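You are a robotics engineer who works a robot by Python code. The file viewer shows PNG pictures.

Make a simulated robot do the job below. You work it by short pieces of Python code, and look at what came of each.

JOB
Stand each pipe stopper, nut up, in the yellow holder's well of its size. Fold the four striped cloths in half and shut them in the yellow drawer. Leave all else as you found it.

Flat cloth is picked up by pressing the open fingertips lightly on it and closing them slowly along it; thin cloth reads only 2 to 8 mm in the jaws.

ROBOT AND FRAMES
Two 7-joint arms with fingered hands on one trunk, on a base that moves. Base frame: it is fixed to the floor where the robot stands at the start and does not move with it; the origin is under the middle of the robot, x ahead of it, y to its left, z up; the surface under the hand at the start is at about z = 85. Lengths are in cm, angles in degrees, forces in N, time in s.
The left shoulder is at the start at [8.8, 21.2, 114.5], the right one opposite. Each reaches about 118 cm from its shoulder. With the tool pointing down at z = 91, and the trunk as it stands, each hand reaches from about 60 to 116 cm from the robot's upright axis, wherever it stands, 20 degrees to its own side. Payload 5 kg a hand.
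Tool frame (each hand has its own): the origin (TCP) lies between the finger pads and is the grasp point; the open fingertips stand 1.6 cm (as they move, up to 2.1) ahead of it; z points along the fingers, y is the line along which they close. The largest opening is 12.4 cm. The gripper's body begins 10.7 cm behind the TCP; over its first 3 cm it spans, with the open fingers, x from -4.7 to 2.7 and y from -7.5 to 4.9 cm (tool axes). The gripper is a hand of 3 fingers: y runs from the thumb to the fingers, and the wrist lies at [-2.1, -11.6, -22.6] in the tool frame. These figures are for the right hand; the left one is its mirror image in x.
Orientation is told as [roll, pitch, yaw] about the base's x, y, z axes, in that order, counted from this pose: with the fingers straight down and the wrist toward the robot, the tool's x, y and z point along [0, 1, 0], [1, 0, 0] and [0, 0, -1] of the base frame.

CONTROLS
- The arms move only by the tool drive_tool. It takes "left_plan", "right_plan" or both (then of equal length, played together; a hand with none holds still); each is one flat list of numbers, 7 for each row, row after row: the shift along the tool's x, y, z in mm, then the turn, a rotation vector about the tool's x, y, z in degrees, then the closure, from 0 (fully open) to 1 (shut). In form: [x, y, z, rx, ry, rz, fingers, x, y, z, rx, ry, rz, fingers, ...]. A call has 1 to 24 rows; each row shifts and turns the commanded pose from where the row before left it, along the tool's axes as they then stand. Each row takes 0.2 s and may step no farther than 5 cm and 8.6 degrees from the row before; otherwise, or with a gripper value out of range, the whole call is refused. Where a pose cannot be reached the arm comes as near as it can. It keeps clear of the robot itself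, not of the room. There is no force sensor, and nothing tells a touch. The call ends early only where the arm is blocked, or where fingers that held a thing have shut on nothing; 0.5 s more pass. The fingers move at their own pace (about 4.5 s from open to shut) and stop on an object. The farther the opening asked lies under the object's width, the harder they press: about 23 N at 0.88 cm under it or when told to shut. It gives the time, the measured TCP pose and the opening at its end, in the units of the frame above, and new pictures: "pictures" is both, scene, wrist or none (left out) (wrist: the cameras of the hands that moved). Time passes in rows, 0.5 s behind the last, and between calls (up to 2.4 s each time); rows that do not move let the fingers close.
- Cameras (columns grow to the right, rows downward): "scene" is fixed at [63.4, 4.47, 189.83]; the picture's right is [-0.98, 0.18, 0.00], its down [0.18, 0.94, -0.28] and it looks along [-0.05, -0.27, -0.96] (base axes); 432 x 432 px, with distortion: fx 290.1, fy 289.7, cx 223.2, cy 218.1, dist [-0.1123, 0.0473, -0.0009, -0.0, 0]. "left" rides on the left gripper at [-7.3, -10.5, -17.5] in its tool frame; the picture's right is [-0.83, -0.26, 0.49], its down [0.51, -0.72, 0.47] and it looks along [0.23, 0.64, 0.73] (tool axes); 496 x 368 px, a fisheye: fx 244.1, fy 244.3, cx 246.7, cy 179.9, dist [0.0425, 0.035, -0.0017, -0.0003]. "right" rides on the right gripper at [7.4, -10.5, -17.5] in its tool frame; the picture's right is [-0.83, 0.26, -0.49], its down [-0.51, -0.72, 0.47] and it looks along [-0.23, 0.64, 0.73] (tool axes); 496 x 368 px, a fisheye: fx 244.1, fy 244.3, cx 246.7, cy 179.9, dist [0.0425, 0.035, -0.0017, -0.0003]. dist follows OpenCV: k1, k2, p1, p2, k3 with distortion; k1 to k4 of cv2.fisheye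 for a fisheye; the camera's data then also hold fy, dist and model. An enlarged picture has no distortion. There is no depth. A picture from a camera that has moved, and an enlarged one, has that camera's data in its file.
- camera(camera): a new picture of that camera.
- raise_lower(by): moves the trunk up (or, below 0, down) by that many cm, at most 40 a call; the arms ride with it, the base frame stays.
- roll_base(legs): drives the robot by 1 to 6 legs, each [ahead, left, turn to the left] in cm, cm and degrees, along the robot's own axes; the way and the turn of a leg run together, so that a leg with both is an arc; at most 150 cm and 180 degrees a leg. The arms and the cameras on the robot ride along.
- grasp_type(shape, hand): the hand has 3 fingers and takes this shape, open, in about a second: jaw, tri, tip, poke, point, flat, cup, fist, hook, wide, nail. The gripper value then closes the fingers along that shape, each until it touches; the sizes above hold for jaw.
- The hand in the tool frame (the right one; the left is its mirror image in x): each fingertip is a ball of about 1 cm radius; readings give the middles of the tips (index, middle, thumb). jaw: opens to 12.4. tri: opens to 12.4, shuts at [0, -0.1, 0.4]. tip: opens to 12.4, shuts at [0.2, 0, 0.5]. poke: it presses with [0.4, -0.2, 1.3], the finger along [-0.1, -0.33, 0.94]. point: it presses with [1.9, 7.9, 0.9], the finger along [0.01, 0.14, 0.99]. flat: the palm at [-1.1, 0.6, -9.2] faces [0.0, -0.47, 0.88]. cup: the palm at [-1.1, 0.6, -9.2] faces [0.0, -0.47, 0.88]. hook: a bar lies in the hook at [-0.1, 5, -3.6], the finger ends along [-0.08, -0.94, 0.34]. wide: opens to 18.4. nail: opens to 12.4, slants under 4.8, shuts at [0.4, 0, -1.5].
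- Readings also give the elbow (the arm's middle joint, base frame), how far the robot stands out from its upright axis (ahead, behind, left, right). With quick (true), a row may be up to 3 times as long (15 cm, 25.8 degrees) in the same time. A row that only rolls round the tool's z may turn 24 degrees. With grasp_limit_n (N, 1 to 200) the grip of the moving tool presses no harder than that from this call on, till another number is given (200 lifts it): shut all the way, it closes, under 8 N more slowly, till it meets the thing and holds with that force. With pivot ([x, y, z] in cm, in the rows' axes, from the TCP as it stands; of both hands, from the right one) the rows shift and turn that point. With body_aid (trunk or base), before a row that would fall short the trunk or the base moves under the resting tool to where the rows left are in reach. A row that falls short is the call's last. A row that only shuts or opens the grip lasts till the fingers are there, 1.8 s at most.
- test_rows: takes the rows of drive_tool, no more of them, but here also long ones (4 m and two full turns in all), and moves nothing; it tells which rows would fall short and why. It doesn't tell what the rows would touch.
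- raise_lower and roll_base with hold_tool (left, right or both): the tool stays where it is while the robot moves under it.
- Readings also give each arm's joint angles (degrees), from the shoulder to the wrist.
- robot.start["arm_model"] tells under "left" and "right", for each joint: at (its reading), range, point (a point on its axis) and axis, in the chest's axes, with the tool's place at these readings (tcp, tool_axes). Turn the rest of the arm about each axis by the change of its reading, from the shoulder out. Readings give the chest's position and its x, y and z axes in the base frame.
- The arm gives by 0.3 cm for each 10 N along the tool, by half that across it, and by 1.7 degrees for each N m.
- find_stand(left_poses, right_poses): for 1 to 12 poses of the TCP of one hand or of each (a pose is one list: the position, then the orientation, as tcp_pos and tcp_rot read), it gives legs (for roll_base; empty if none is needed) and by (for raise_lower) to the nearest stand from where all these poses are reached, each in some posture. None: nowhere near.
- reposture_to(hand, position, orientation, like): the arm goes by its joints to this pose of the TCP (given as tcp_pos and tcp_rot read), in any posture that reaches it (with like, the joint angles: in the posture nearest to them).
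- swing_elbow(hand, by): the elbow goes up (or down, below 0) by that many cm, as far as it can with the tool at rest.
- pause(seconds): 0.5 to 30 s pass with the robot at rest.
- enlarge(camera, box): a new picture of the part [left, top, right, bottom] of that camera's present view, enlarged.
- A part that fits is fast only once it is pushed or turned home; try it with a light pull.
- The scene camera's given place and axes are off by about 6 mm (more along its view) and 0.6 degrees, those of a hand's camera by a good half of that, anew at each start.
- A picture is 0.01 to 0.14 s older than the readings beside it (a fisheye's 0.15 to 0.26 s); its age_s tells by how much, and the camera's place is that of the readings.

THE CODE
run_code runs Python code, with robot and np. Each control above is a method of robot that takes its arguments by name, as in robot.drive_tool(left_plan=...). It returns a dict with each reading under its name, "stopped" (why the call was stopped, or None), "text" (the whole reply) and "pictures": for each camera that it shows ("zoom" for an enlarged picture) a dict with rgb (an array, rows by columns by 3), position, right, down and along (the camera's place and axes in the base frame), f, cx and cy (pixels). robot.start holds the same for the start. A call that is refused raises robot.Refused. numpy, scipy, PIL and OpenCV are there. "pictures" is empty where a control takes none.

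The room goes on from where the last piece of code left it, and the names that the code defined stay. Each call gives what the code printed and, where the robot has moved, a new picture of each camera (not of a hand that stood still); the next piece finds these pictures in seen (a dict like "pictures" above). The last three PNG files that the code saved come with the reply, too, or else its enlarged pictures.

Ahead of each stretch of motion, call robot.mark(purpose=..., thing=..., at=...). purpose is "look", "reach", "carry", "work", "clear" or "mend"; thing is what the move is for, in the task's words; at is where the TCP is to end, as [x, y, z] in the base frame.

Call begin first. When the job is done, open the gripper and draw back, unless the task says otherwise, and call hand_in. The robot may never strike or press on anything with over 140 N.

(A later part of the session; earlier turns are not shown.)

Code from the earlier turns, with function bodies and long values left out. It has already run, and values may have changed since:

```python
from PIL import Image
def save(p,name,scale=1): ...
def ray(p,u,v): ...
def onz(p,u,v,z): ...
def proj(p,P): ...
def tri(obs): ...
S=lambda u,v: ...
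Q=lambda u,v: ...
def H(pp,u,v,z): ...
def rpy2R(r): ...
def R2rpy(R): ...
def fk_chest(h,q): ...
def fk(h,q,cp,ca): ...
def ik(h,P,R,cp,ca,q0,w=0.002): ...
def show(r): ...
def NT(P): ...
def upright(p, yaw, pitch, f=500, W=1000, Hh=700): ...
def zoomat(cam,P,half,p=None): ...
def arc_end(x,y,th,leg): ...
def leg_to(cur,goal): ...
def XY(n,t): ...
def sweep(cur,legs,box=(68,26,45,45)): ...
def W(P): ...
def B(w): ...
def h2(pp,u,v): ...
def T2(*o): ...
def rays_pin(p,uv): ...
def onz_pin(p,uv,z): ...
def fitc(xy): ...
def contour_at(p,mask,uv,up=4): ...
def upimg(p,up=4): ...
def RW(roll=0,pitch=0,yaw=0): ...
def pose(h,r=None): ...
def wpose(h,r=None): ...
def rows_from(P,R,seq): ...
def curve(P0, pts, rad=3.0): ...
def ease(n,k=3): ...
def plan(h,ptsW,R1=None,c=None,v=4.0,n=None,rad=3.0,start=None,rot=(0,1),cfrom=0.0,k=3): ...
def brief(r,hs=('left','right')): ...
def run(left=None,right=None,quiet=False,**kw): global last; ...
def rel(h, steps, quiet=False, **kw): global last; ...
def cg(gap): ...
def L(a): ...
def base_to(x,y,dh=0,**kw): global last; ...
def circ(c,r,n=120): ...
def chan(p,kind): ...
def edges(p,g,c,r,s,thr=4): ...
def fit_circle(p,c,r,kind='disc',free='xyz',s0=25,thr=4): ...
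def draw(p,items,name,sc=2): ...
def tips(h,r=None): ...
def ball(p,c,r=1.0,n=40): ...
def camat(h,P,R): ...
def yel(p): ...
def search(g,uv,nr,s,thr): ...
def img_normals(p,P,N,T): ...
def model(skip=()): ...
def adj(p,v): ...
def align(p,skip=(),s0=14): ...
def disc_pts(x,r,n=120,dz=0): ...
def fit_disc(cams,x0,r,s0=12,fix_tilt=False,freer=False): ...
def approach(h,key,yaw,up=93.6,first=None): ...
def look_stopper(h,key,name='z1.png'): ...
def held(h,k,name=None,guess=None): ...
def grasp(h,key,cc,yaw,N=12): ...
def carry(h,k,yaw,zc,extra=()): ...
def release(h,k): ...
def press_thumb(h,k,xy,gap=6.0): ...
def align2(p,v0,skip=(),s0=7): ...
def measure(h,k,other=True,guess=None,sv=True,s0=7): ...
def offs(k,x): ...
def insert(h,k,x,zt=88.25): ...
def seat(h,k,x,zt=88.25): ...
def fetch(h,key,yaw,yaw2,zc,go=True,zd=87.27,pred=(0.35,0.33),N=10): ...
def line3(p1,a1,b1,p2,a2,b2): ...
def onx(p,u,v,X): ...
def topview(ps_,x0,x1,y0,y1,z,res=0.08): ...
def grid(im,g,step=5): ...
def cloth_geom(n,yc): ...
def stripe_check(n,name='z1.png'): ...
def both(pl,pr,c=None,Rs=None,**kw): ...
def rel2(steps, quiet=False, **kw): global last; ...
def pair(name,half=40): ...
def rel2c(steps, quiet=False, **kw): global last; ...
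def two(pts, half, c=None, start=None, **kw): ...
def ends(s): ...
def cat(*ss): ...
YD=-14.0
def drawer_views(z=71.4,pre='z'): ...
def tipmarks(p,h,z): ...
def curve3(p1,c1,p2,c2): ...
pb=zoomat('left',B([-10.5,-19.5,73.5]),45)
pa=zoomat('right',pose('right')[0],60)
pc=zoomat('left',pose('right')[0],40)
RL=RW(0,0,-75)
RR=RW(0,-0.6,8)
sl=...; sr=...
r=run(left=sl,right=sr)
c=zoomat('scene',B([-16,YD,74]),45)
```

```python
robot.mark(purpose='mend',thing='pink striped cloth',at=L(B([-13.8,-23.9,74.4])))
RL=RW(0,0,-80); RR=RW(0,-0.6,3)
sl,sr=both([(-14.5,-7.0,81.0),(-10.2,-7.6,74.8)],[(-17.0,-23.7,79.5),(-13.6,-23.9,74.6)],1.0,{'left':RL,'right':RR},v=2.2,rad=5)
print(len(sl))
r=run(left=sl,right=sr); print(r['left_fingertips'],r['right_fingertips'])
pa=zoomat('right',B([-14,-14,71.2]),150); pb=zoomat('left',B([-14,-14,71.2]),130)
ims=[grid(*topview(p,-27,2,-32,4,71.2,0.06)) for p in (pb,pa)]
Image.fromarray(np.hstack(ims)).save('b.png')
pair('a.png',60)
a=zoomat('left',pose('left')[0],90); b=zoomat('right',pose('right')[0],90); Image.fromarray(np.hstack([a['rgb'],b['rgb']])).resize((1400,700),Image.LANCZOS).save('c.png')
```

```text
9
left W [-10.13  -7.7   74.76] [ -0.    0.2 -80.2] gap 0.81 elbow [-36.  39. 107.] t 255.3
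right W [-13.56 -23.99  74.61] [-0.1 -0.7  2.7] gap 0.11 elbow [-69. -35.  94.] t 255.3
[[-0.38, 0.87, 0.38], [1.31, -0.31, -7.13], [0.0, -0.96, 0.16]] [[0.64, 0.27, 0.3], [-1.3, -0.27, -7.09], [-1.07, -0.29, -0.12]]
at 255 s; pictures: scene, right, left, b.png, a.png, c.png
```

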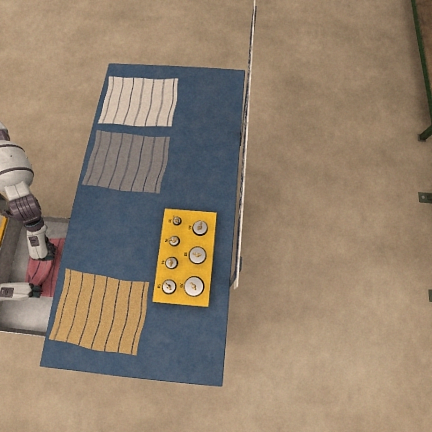

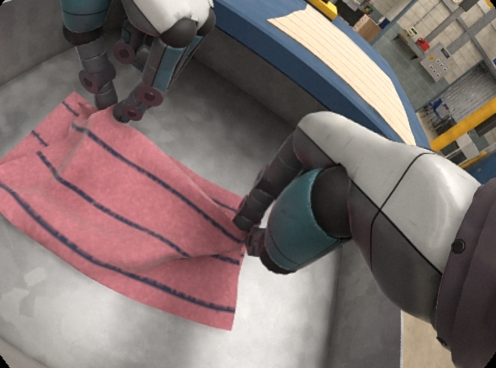

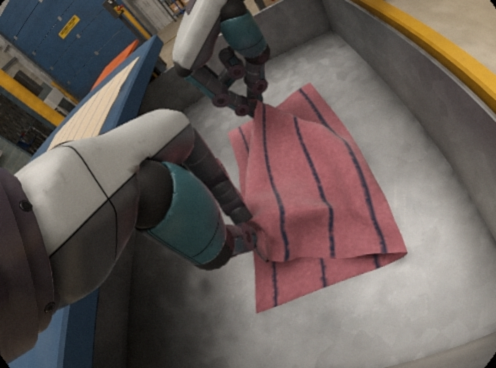

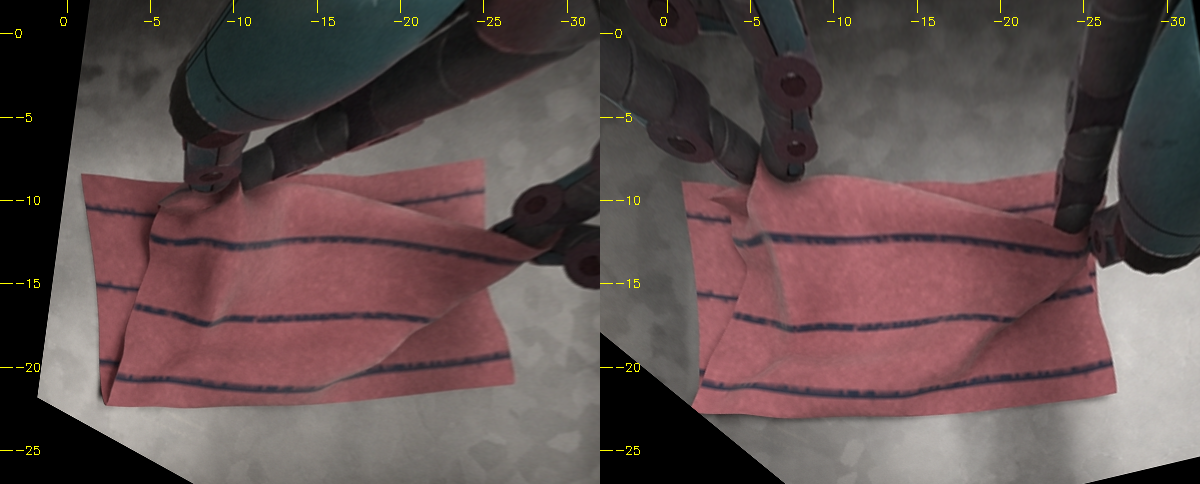

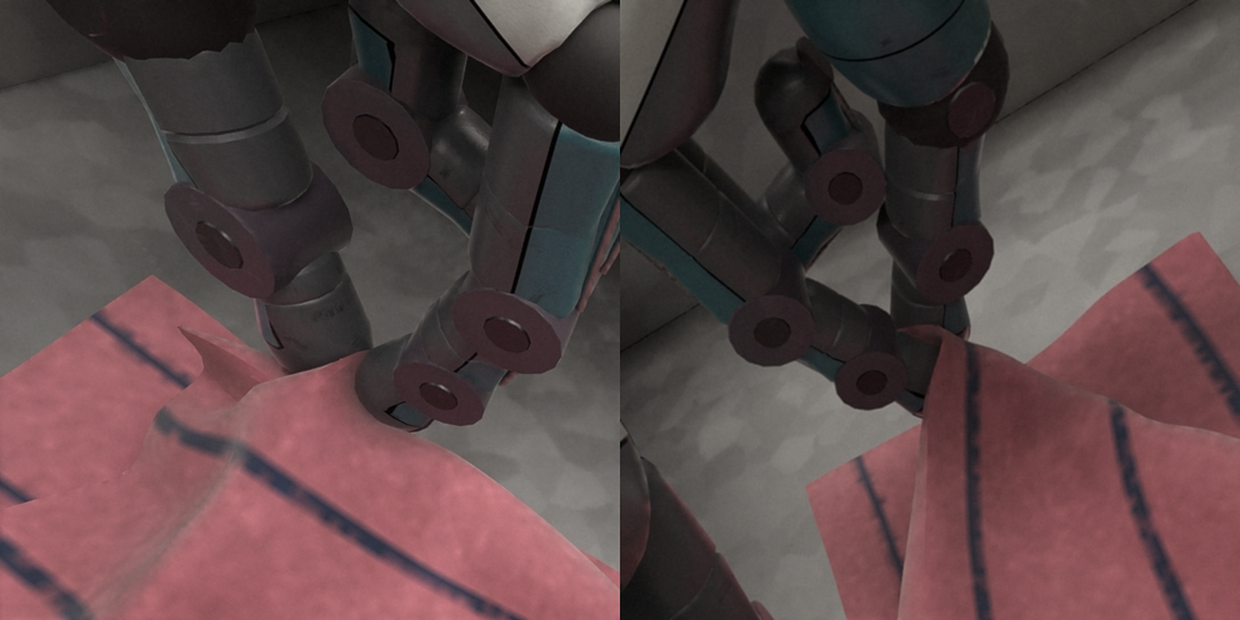

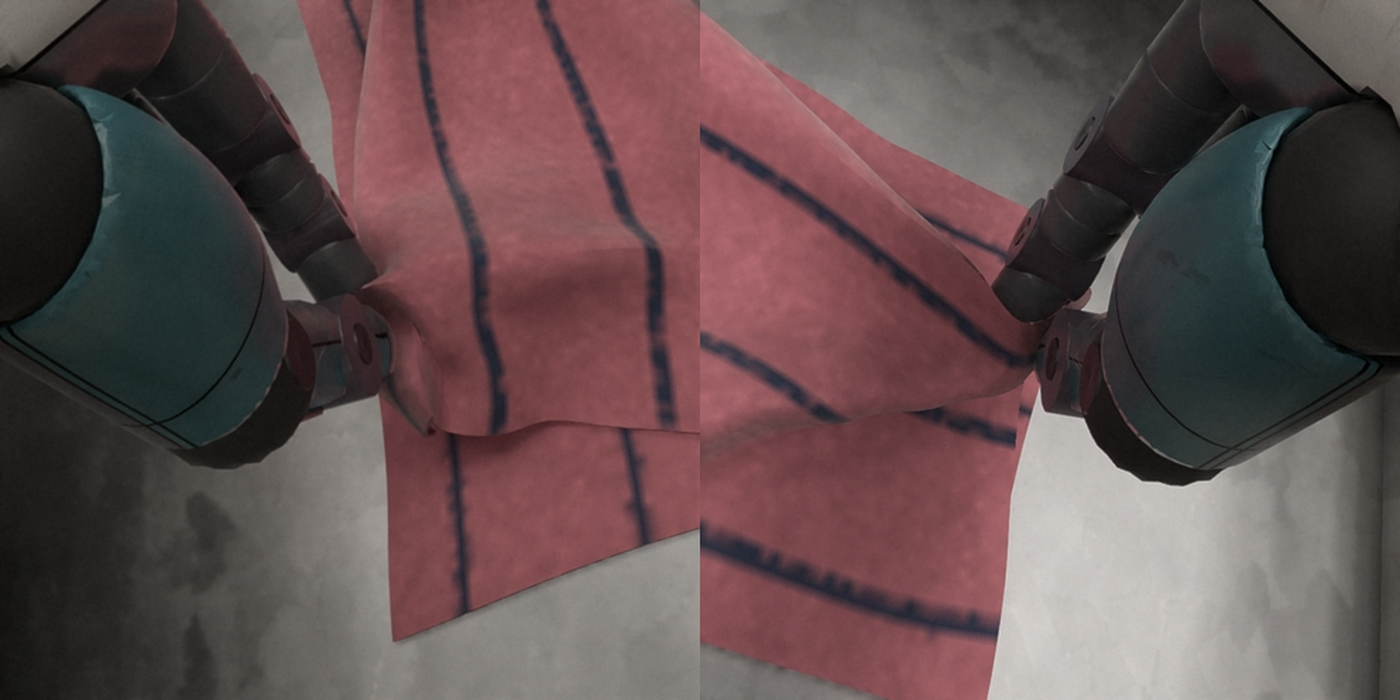

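```python
robot.mark(purpose='mend',thing='pink striped cloth',at=L(B([-23.2,-23.9,80.6])))
sl,sr=both([(-17.5,-7.0,83.0),(-21.0,-6.6,85.3),(-23.3,-6.6,85.0)],[(-18.0,-23.7,80.3),(-21.0,-23.6,82.3),(-23.3,-23.6,80.8)],1.0,None,v=2.4,rad=3)
print(len(sl))
r=run(left=sl,right=sr); print(r['left_fingertips'],r['right_fingertips'])
c=zoomat('scene',B([-16,YD,74]),45); save(c,'c.png',2)
Image.fromarray(grid(*topview(c,-30,-5,-30,3,71.0,0.05))).save('b.png')
pair('a.png',100)
```

```text
10
left W [-23.38  -6.51  85.04] [ -0.    0.1 -80.1] gap 0.81 elbow [-38.  47. 108.] t 257.9
right W [-23.32 -23.58  80.85] [-0.1 -0.8  2.7] gap 0.11 elbow [-77. -38.  96.] t 257.9
[[-0.38, 0.87, 0.38], [1.31, -0.31, -7.13], [0.0, -0.96, 0.16]] [[0.64, 0.27, 0.3], [-1.3, -0.27, -7.09], [-1.07, -0.29, -0.12]]
at 258 s; pictures: scene, right, left, c.png, b.png, a.png
```

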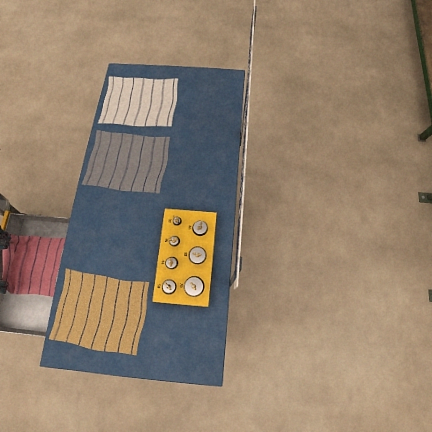

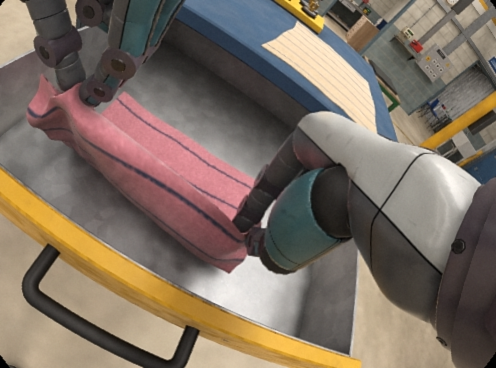

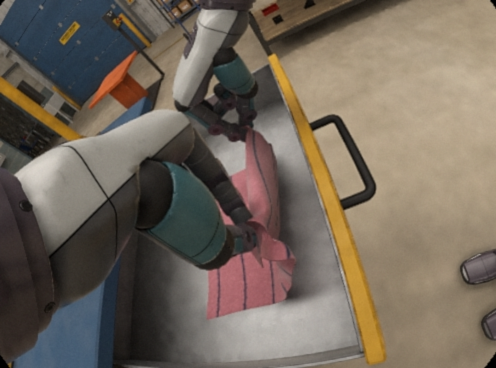

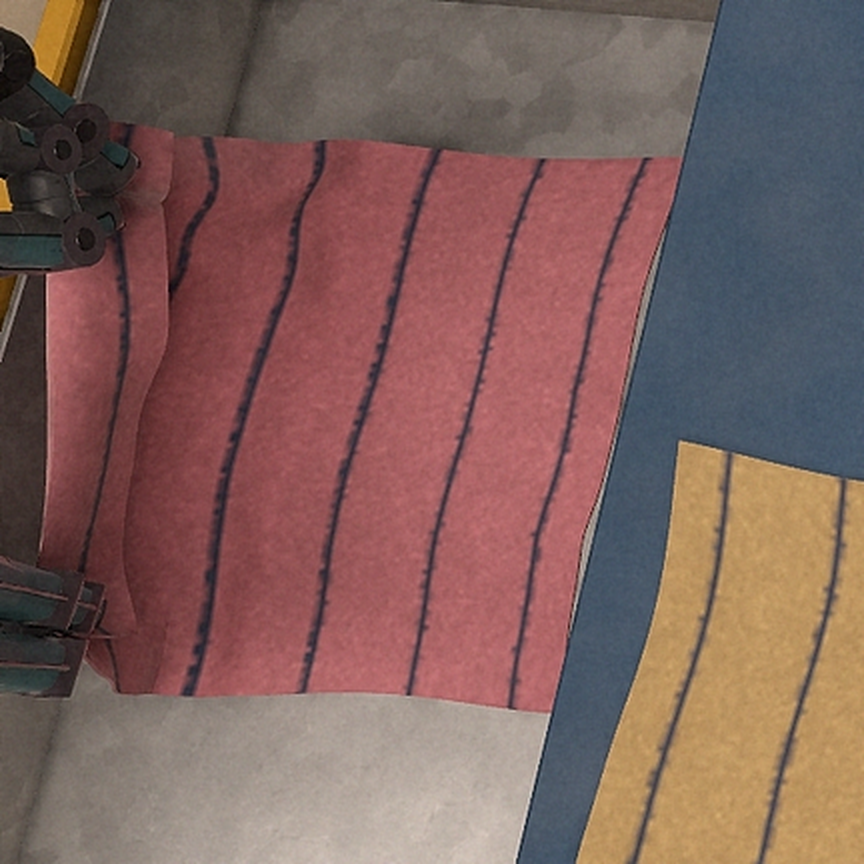

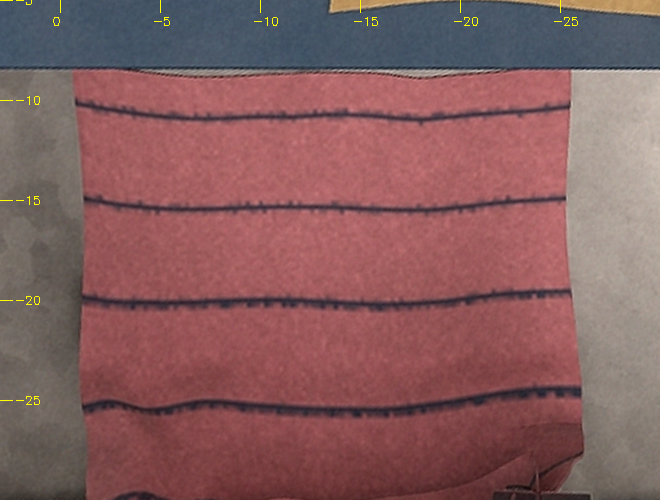

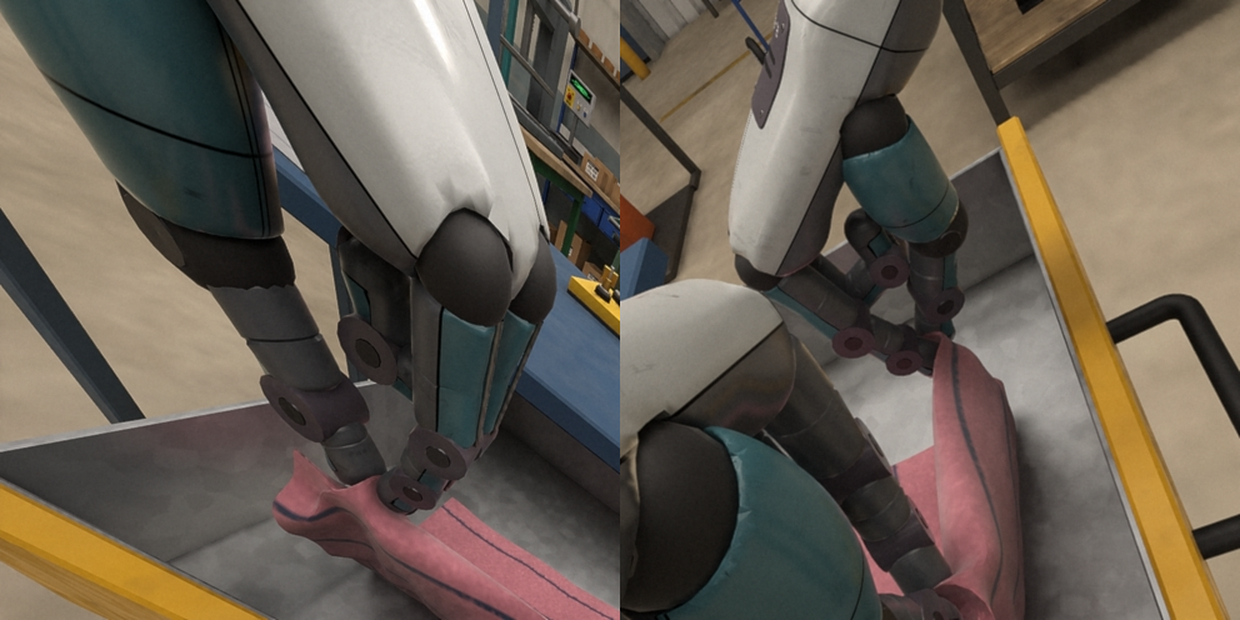

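```python
robot.mark(purpose='mend',thing='pink striped cloth',at=L(B([-14.6,-23.9,73.7])))
sl,sr=both([(-22.3,-6.6,82.8),(-13.3,-7.0,74.7),(-10.7,-7.3,73.8)],[(-22.7,-23.7,79.7),(-17.2,-23.9,74.5),(-14.6,-23.9,73.8)],1.0,None,v=1.8,rad=2)
print(len(sl))
r=run(left=sl,right=sr); print(r['left_fingertips'],r['right_fingertips'])
pa=zoomat('right',B([-14,-14,71.2]),150); pb=zoomat('left',B([-14,-14,71.2]),140)
ims=[grid(*topview(p,-28,-2,-32,4,71.2,0.06)) for p in (pb,pa)]
Image.fromarray(np.hstack(ims)).save('b.png')
pair('a.png',60)
a=zoomat('left',pose('left')[0],90); b=zoomat('right',pose('right')[0],90); Image.fromarray(np.hstack([a['rgb'],b['rgb']])).resize((1400,700),Image.LANCZOS).save('c.png')
```

```text
12
left W [-10.64  -7.42  73.78] [ -0.    0.2 -80.2] gap 0.81 elbow [-36.  39. 106.] t 261.0
right W [-14.66 -23.91  73.79] [-0.1 -0.7  2.7] gap 0.11 elbow [-70. -35.  94.] t 261.0
[[-0.38, 0.87, 0.38], [1.31, -0.31, -7.13], [0.0, -0.96, 0.16]] [[0.64, 0.27, 0.3], [-1.3, -0.27, -7.09], [-1.07, -0.29, -0.12]]
at 261 s; pictures: scene, right, left, b.png, a.png, c.png
```

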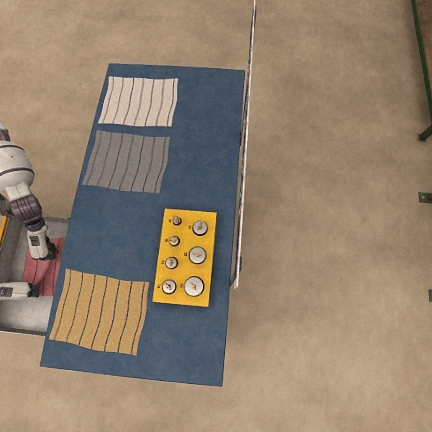

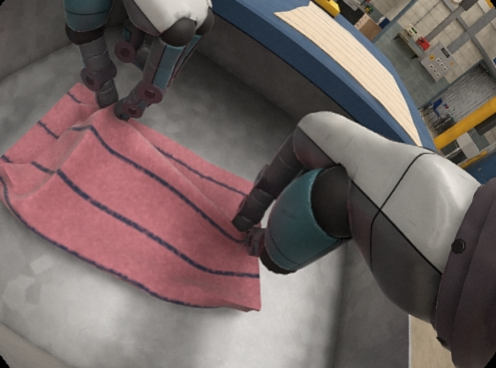

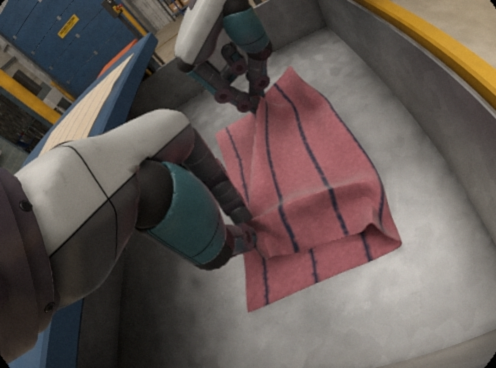

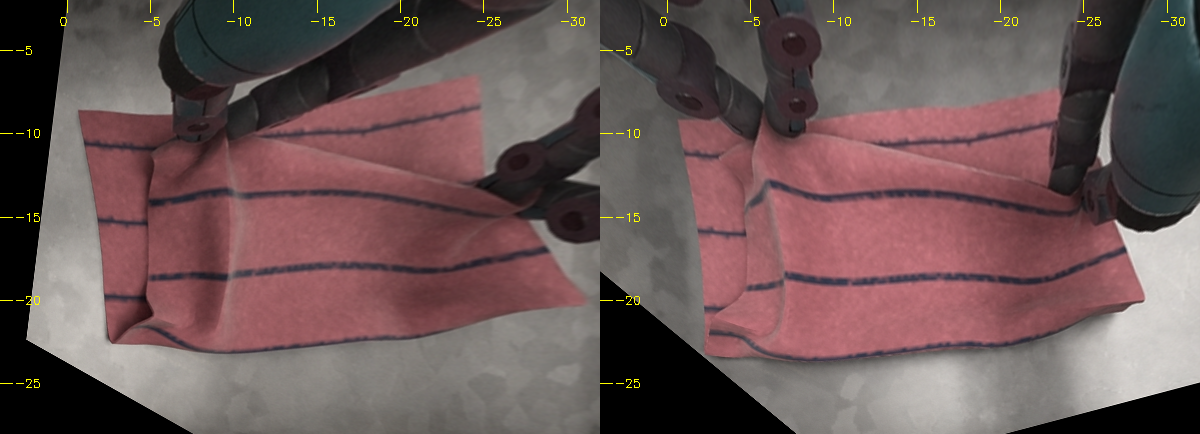

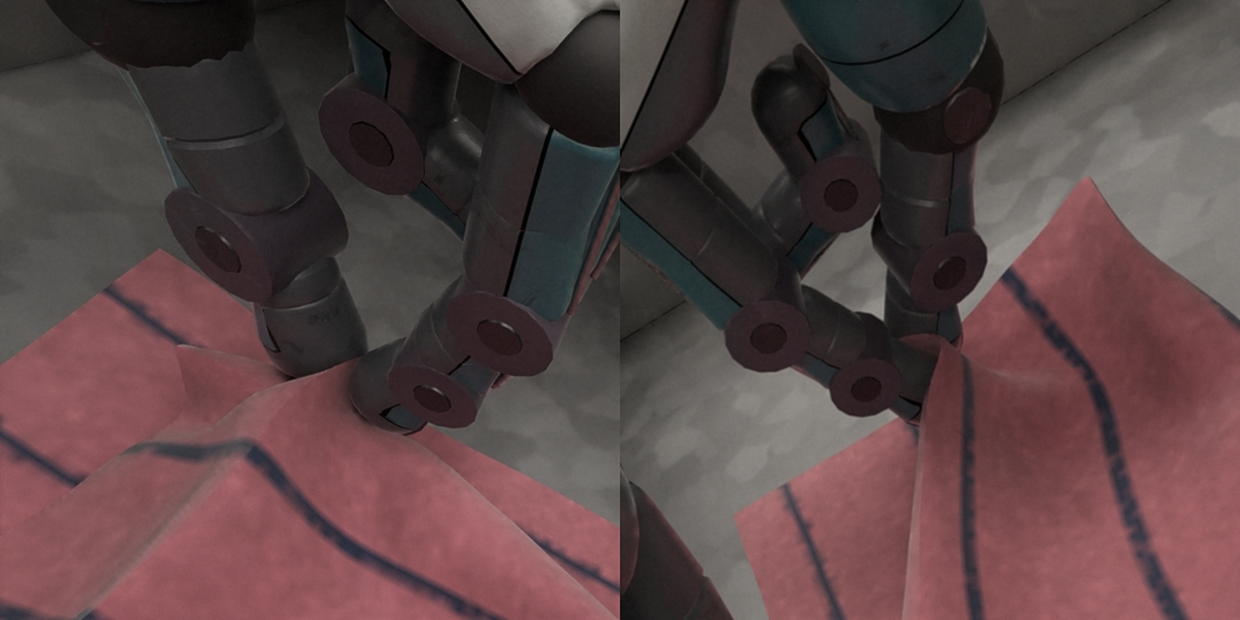

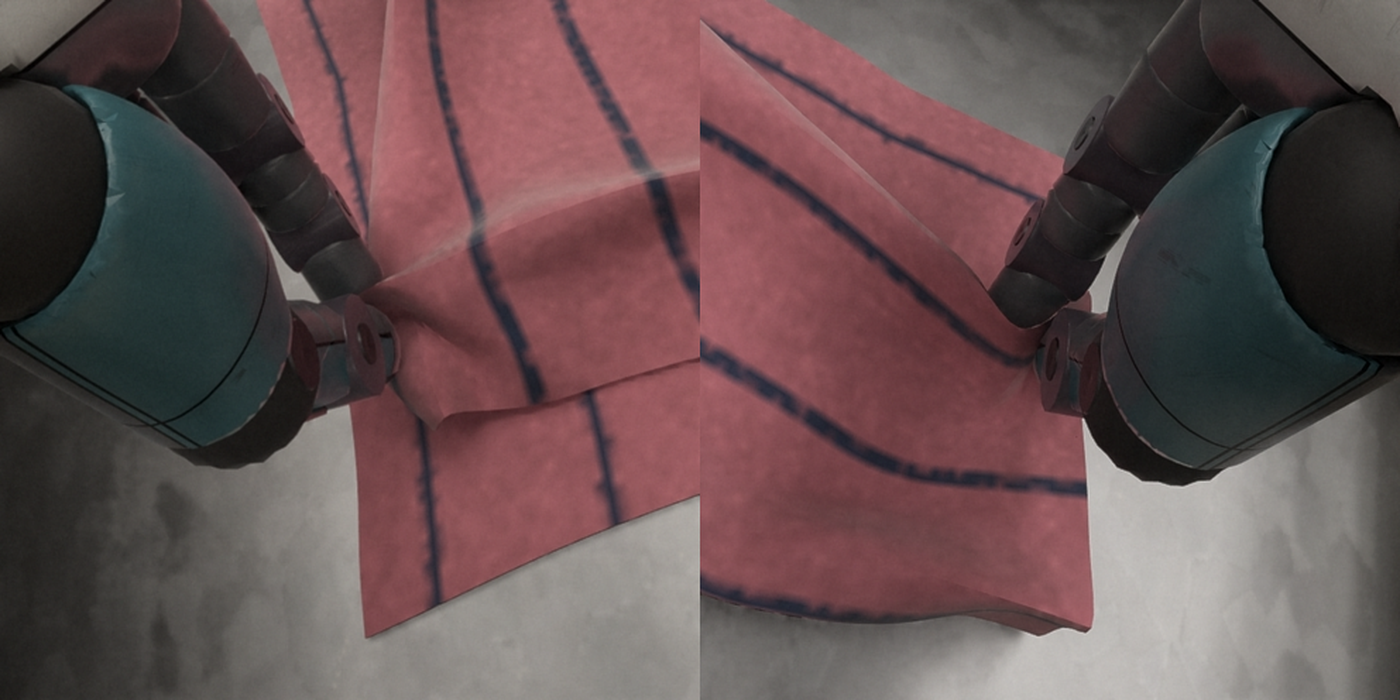

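```python
c=zoomat('scene',B([-13,-18,73]),24); save(c,'c.png',2)
b=zoomat('right',pose('right')[0],30); a=zoomat('left',B([-12,-21,72]),25)
Image.fromarray(np.hstack([a['rgb'],b['rgb']])).resize((1400,700),Image.LANCZOS).save('b.png')
```

```text
at 261 s; pictures: c.png, b.png
```

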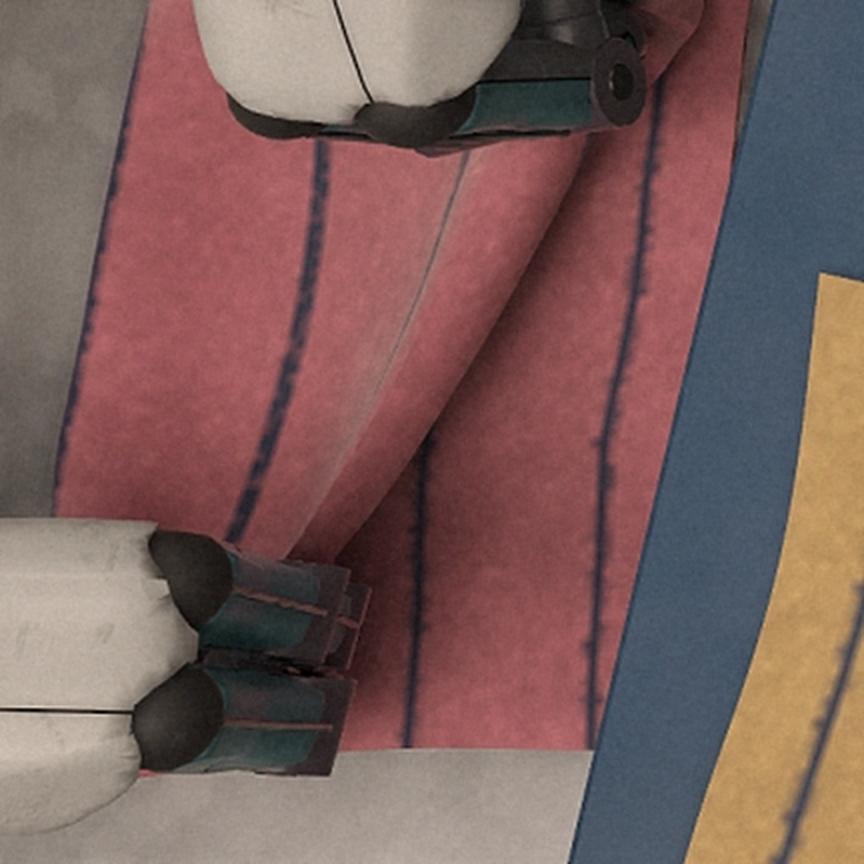

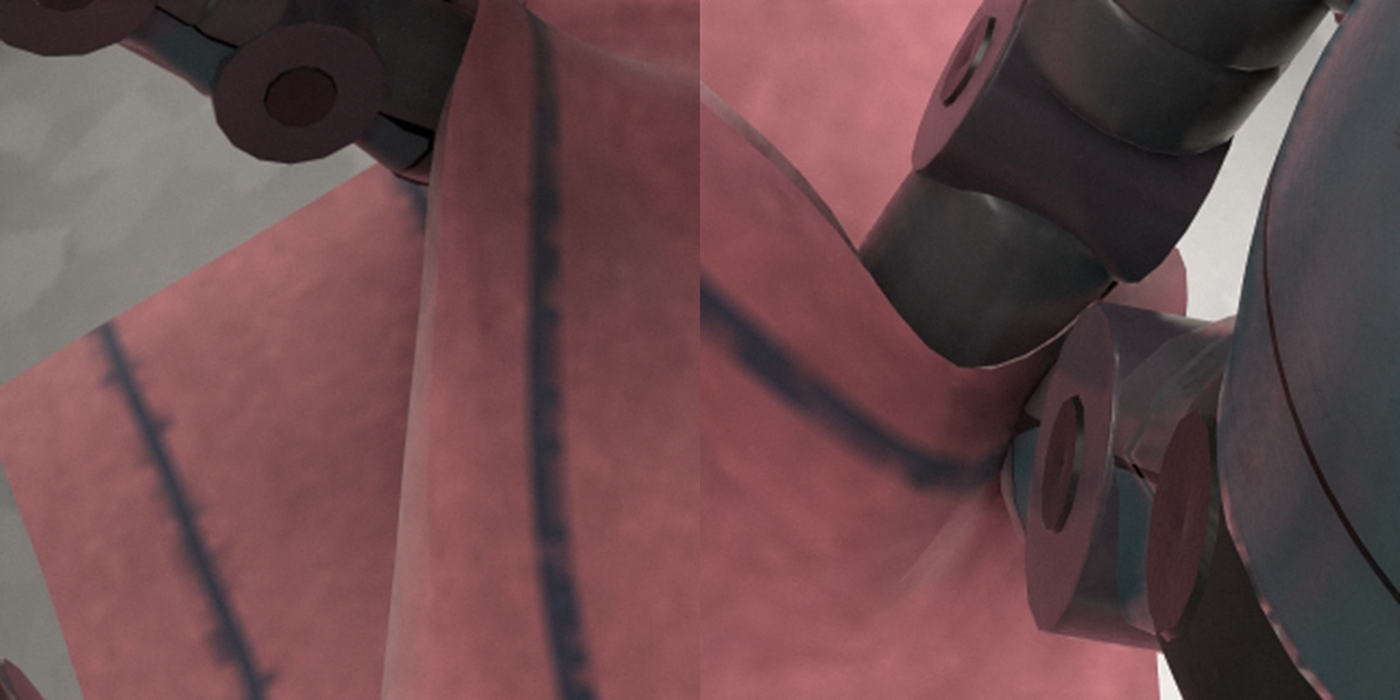

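```python
robot.mark(purpose='mend',thing='pink striped cloth',at=L(B([-16.3,-23.9,77.3])))
sl,sr=both([(-12.6,-7.0,77.3)],[(-16.3,-23.9,77.3)],1.0,{'left':RW(0,0,-80),'right':RW(0,-15,3)},v=1.5)
r=run(left=sl,right=sr); print(r['left_fingertips'],r['right_fingertips'])
c=zoomat('scene',B([-14,-16,75]),26); save(c,'c.png',2)
pair('a.png',60)
```

```text
left W [-12.66  -6.91  77.29] [  0.2  -0.4 -80.1] gap 0.81 elbow [-36.  42. 107.] t 262.3
right W [-16.26 -23.88  77.35] [ -0.2 -15.1   3.3] gap 0.11 elbow [-77. -34.  94.] t 262.3
[[-0.38, 0.87, 0.38], [1.31, -0.31, -7.13], [0.0, -0.96, 0.16]] [[0.64, 0.27, 0.3], [-1.3, -0.27, -7.09], [-1.07, -0.29, -0.12]]
at 262 s; pictures: scene, right, left, c.png, a.png
```

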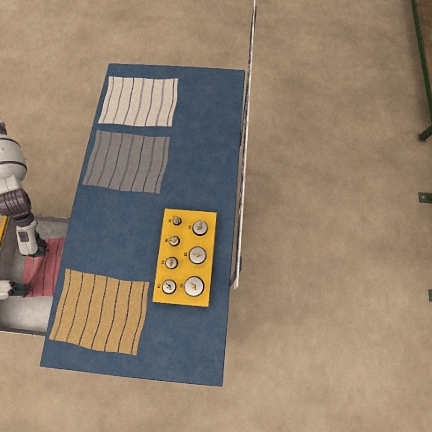

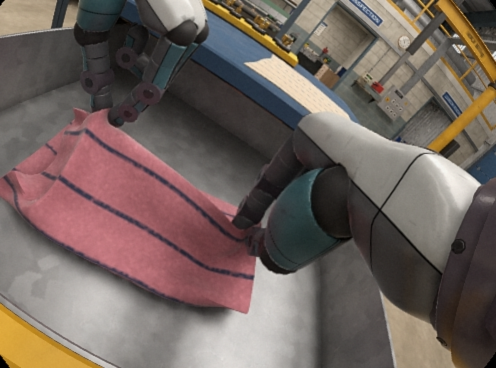

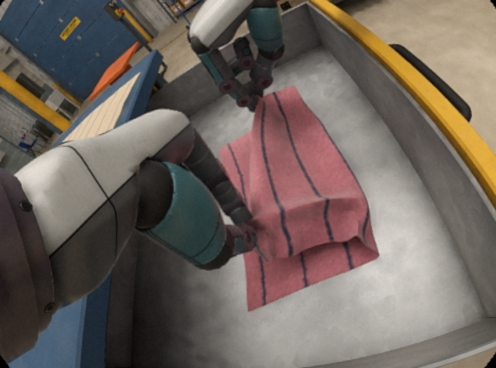

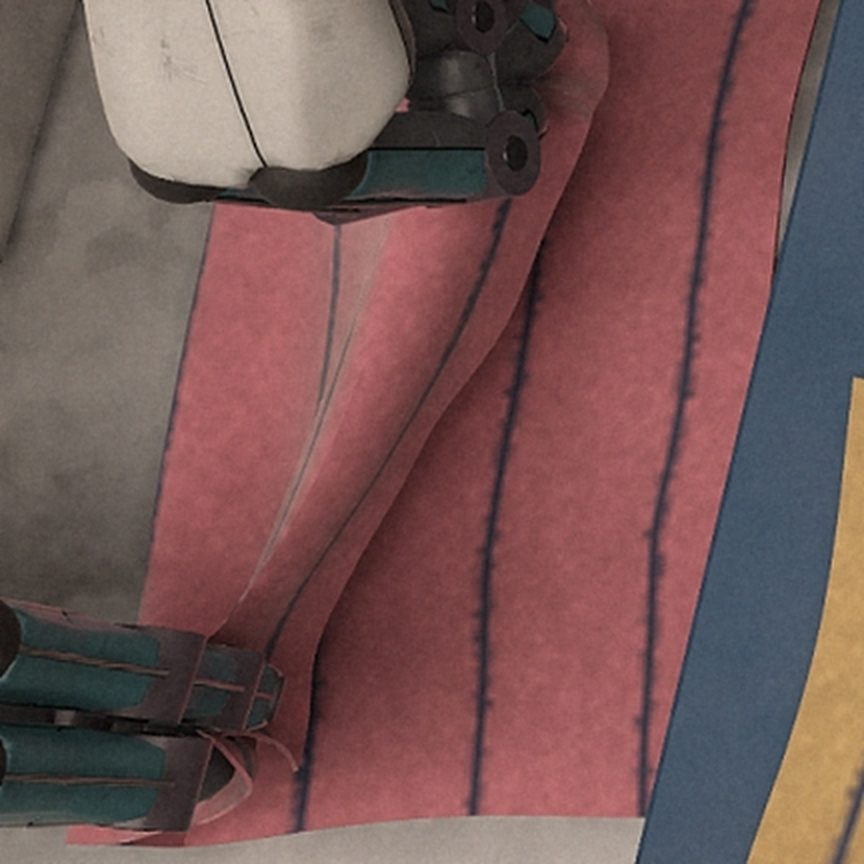

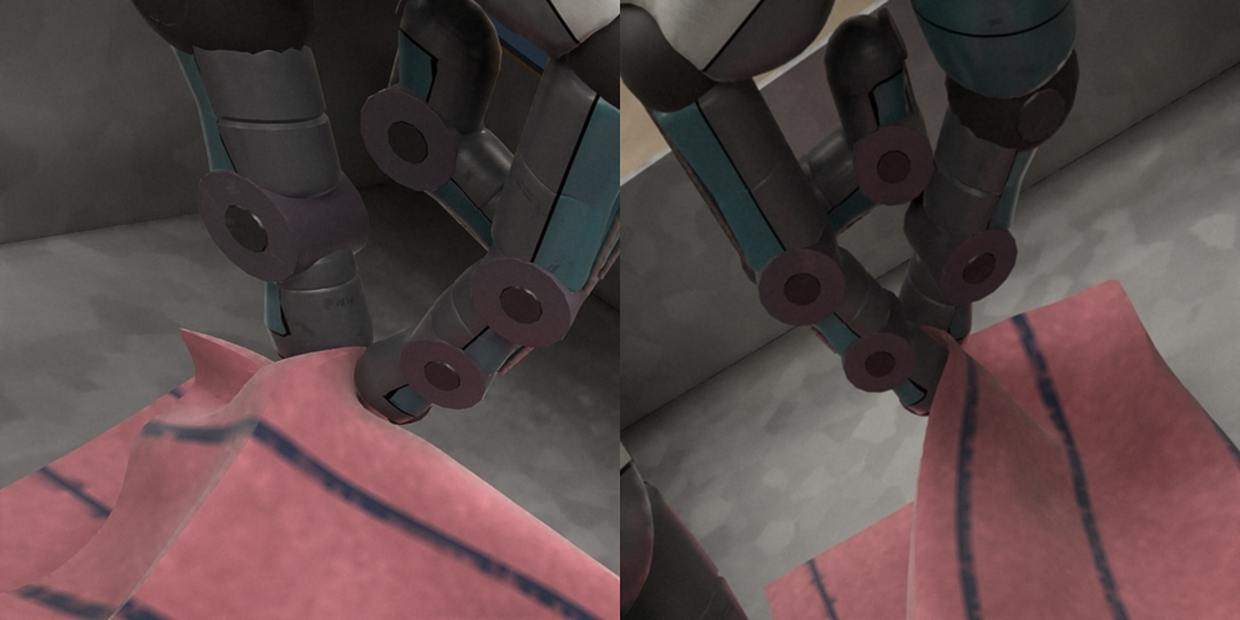

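```python
sl,sr=both([(-11.8,-6.9,75.3),(-14.0,-6.9,73.2)],[(-15.6,-23.9,75.3),(-18.3,-23.9,73.2)],1.0,None,v=1.2,rad=1)
r=run(left=sl,right=sr); print(r['left_fingertips'],r['right_fingertips'])
c=zoomat('scene',B([-14,-16,73]),26); save(c,'c.png',2)
pair('a.png',60)
```

```text
left W [-13.93  -6.91  73.2 ] [  0.2  -0.4 -80.1] gap 0.81 elbow [-37.  41. 105.] t 264.0
right W [-18.33 -23.88  73.14] [ -0.2 -15.    3.2] gap 0.11 elbow [-79. -34.  93.] t 264.0
[[-0.38, 0.87, 0.38], [1.31, -0.31, -7.13], [0.0, -0.96, 0.16]] [[0.64, 0.27, 0.3], [-1.3, -0.27, -7.09], [-1.07, -0.29, -0.12]]
at 264 s; pictures: scene, right, left, c.png, a.png
```

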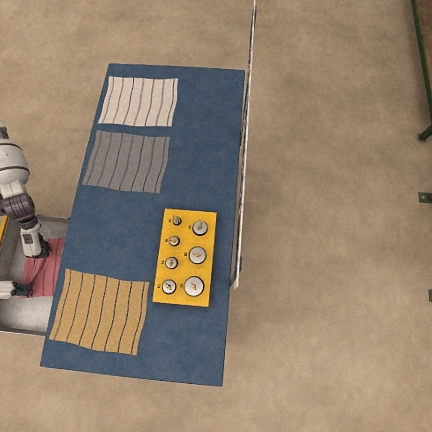

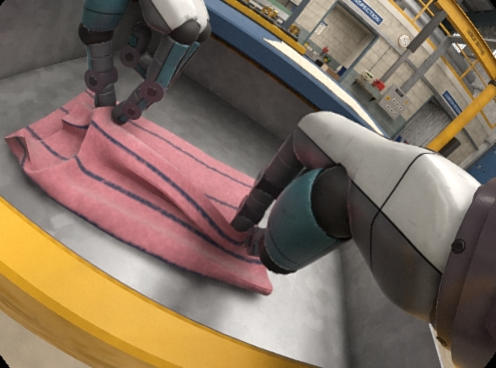

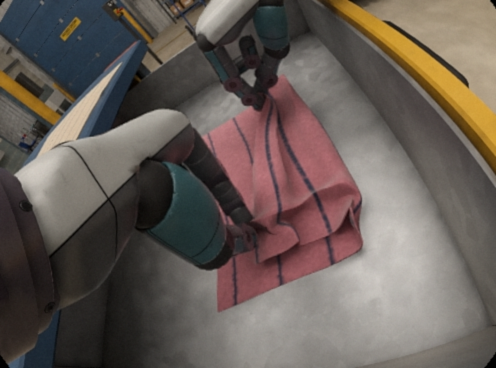

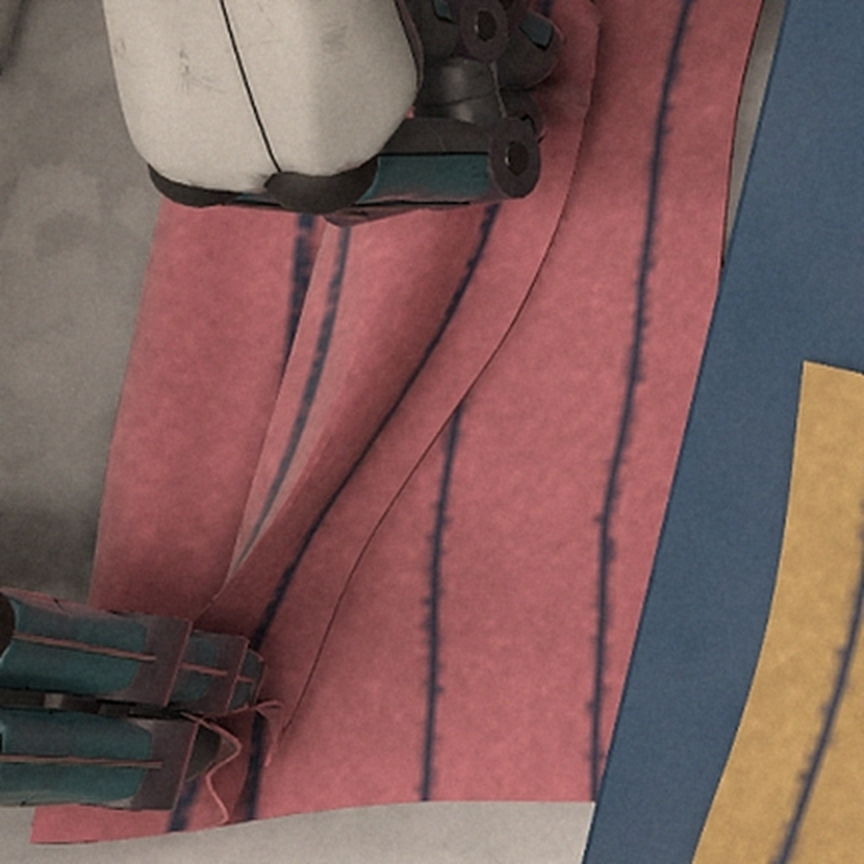

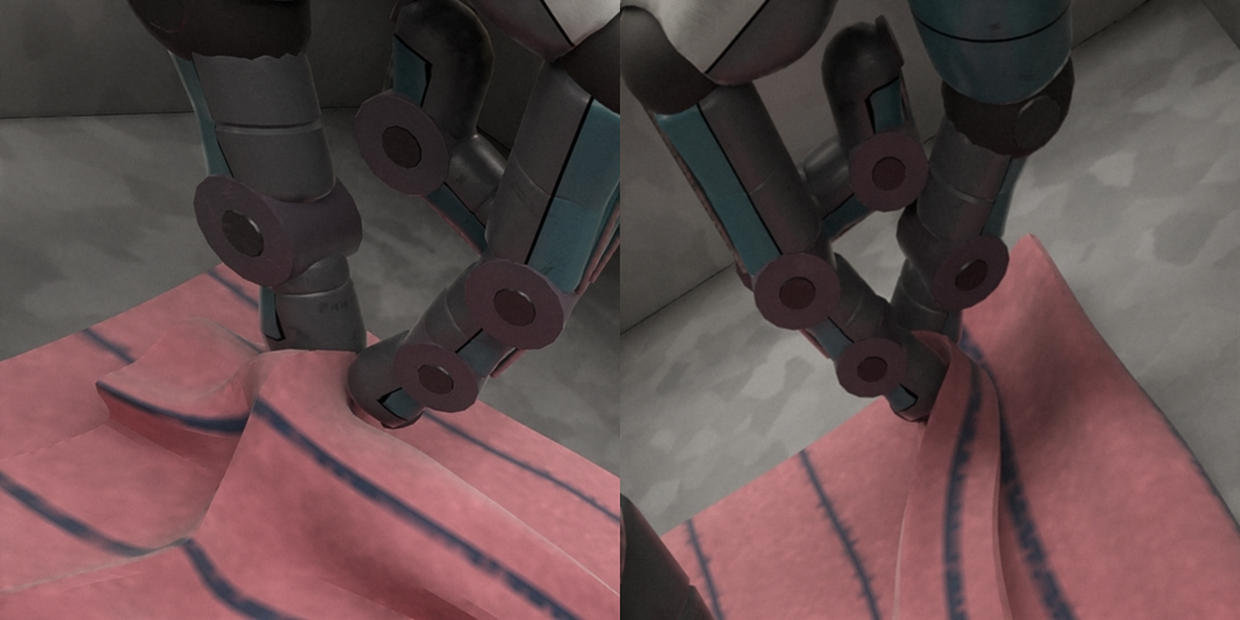

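```python
sl,sr=both([(-10.3,-6.9,73.05)],[(-14.2,-23.9,73.1)],1.0,None,v=1.1)
r=run(left=sl,right=sr); print(r['left_fingertips'],r['right_fingertips'])
c=zoomat('scene',B([-13,-16,73]),26); save(c,'c.png',2)
pa=zoomat('right',B([-14,-14,71.2]),150); pb=zoomat('left',B([-14,-14,71.2]),140)
ims=[grid(*topview(p,-28,-2,-32,4,71.2,0.06)) for p in (pb,pa)]
Image.fromarray(np.hstack(ims)).save('b.png')
```

```text
left W [-10.37  -6.92  73.12] [  0.2  -0.4 -80.1] gap 0.81 elbow [-36.  39. 106.] t 265.6
right W [-14.22 -23.95  73.08] [ -0.2 -14.9   3.3] gap 0.11 elbow [-75. -33.  93.] t 265.6
[[-0.38, 0.87, 0.38], [1.31, -0.31, -7.13], [0.0, -0.96, 0.16]] [[0.64, 0.27, 0.3], [-1.3, -0.27, -7.09], [-1.07, -0.29, -0.12]]
at 266 s; pictures: scene, right, left, c.png, b.png
```

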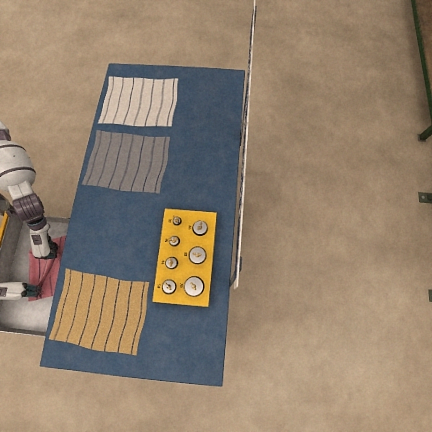

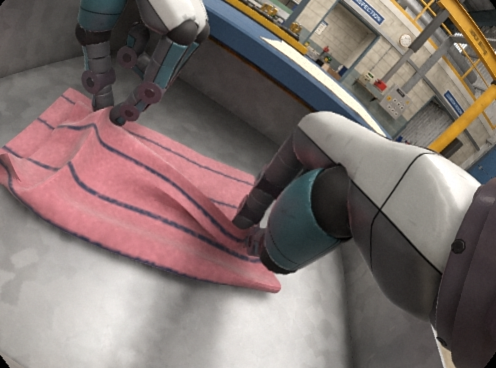

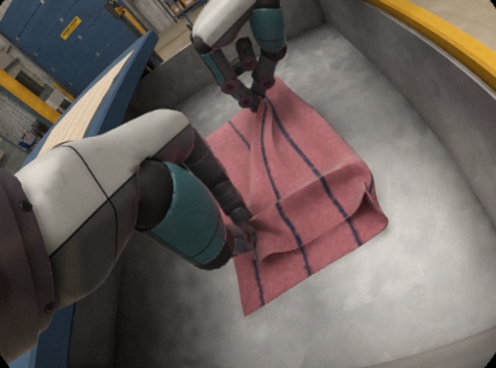

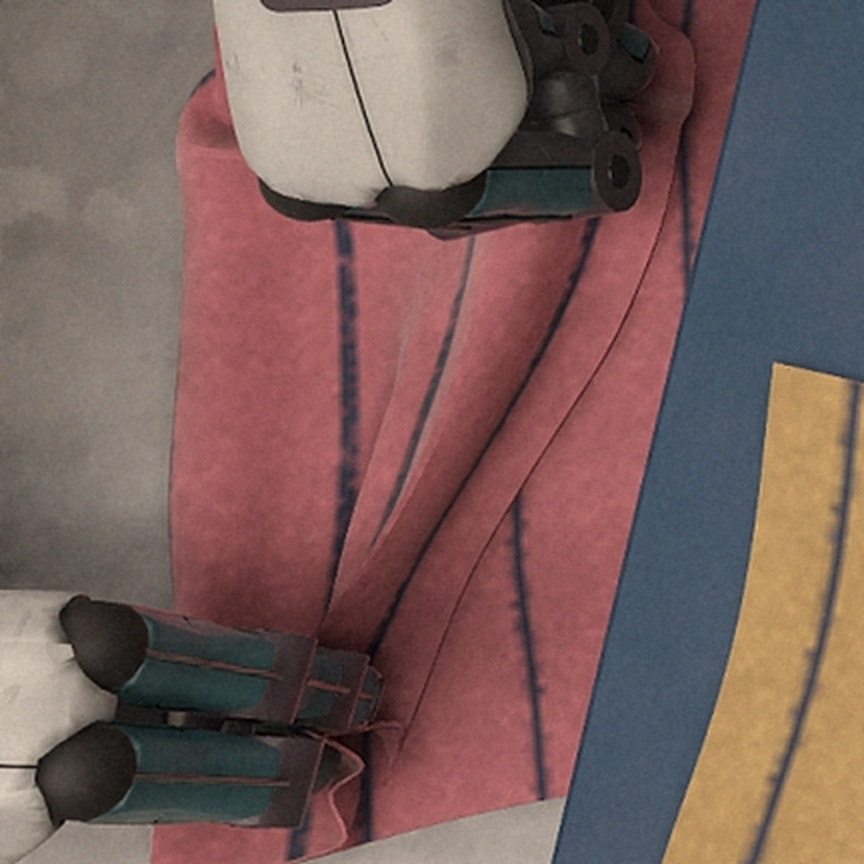

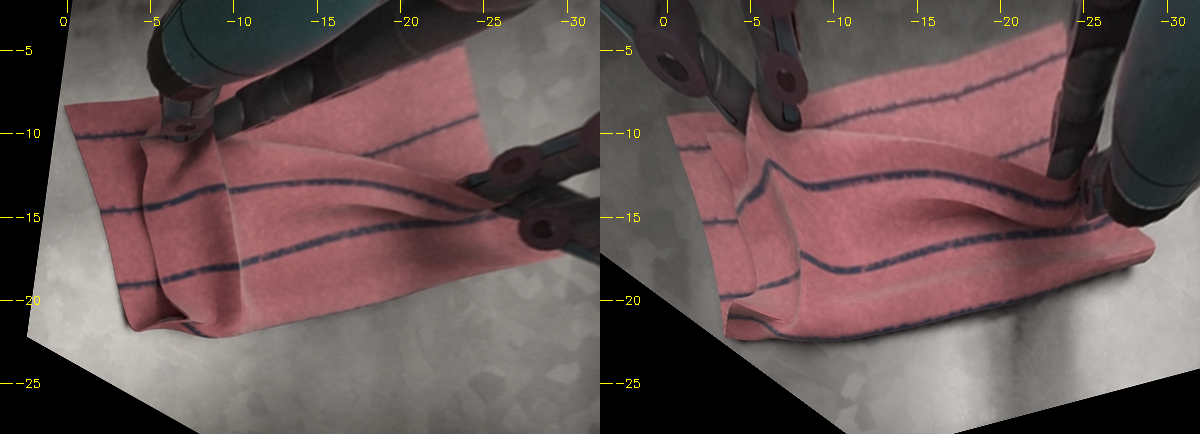

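```python
robot.mark(purpose='mend',thing='pink striped cloth',at=L(B([-10.0,-23.2,74.6])))
sl,sr=both([(-10.3,-6.8,74.3),(-9.8,-6.6,74.3)],[(-14.0,-23.9,75.3),(-10.2,-23.2,75.0)],1.0,{'left':RW(0,0,-78),'right':RW(0,-20,8)},v=1.2,rad=1.2)
r=run(left=sl,right=sr); print(r['left_fingertips'],r['right_fingertips'])
c=zoomat('scene',B([-13,-16,73]),26); save(c,'c.png',2)
pa=zoomat('right',B([-13,-14,71.2]),150); pb=zoomat('left',B([-13,-14,71.2]),140)
ims=[grid(*topview(p,-26,0,-32,4,71.2,0.06)) for p in (pb,pa)]
Image.fromarray(np.hstack(ims)).save('b.png'); pair('a.png',60)
```

```text
left W [-9.76 -6.62 74.28] [ -0.2   0.1 -78.1] gap 0.81 elbow [-36.  40. 106.] t 267.4
right W [-10.17 -23.28  75.1 ] [ -0.2 -20.3   8. ] gap 0.11 elbow [-72. -35.  94.] t 267.4
[[-0.38, 0.87, 0.38], [1.31, -0.31, -7.13], [0.0, -0.96, 0.16]] [[0.64, 0.27, 0.3], [-1.3, -0.27, -7.09], [-1.07, -0.29, -0.12]]
at 268 s; pictures: scene, right, left, c.png, b.png, a.png
```

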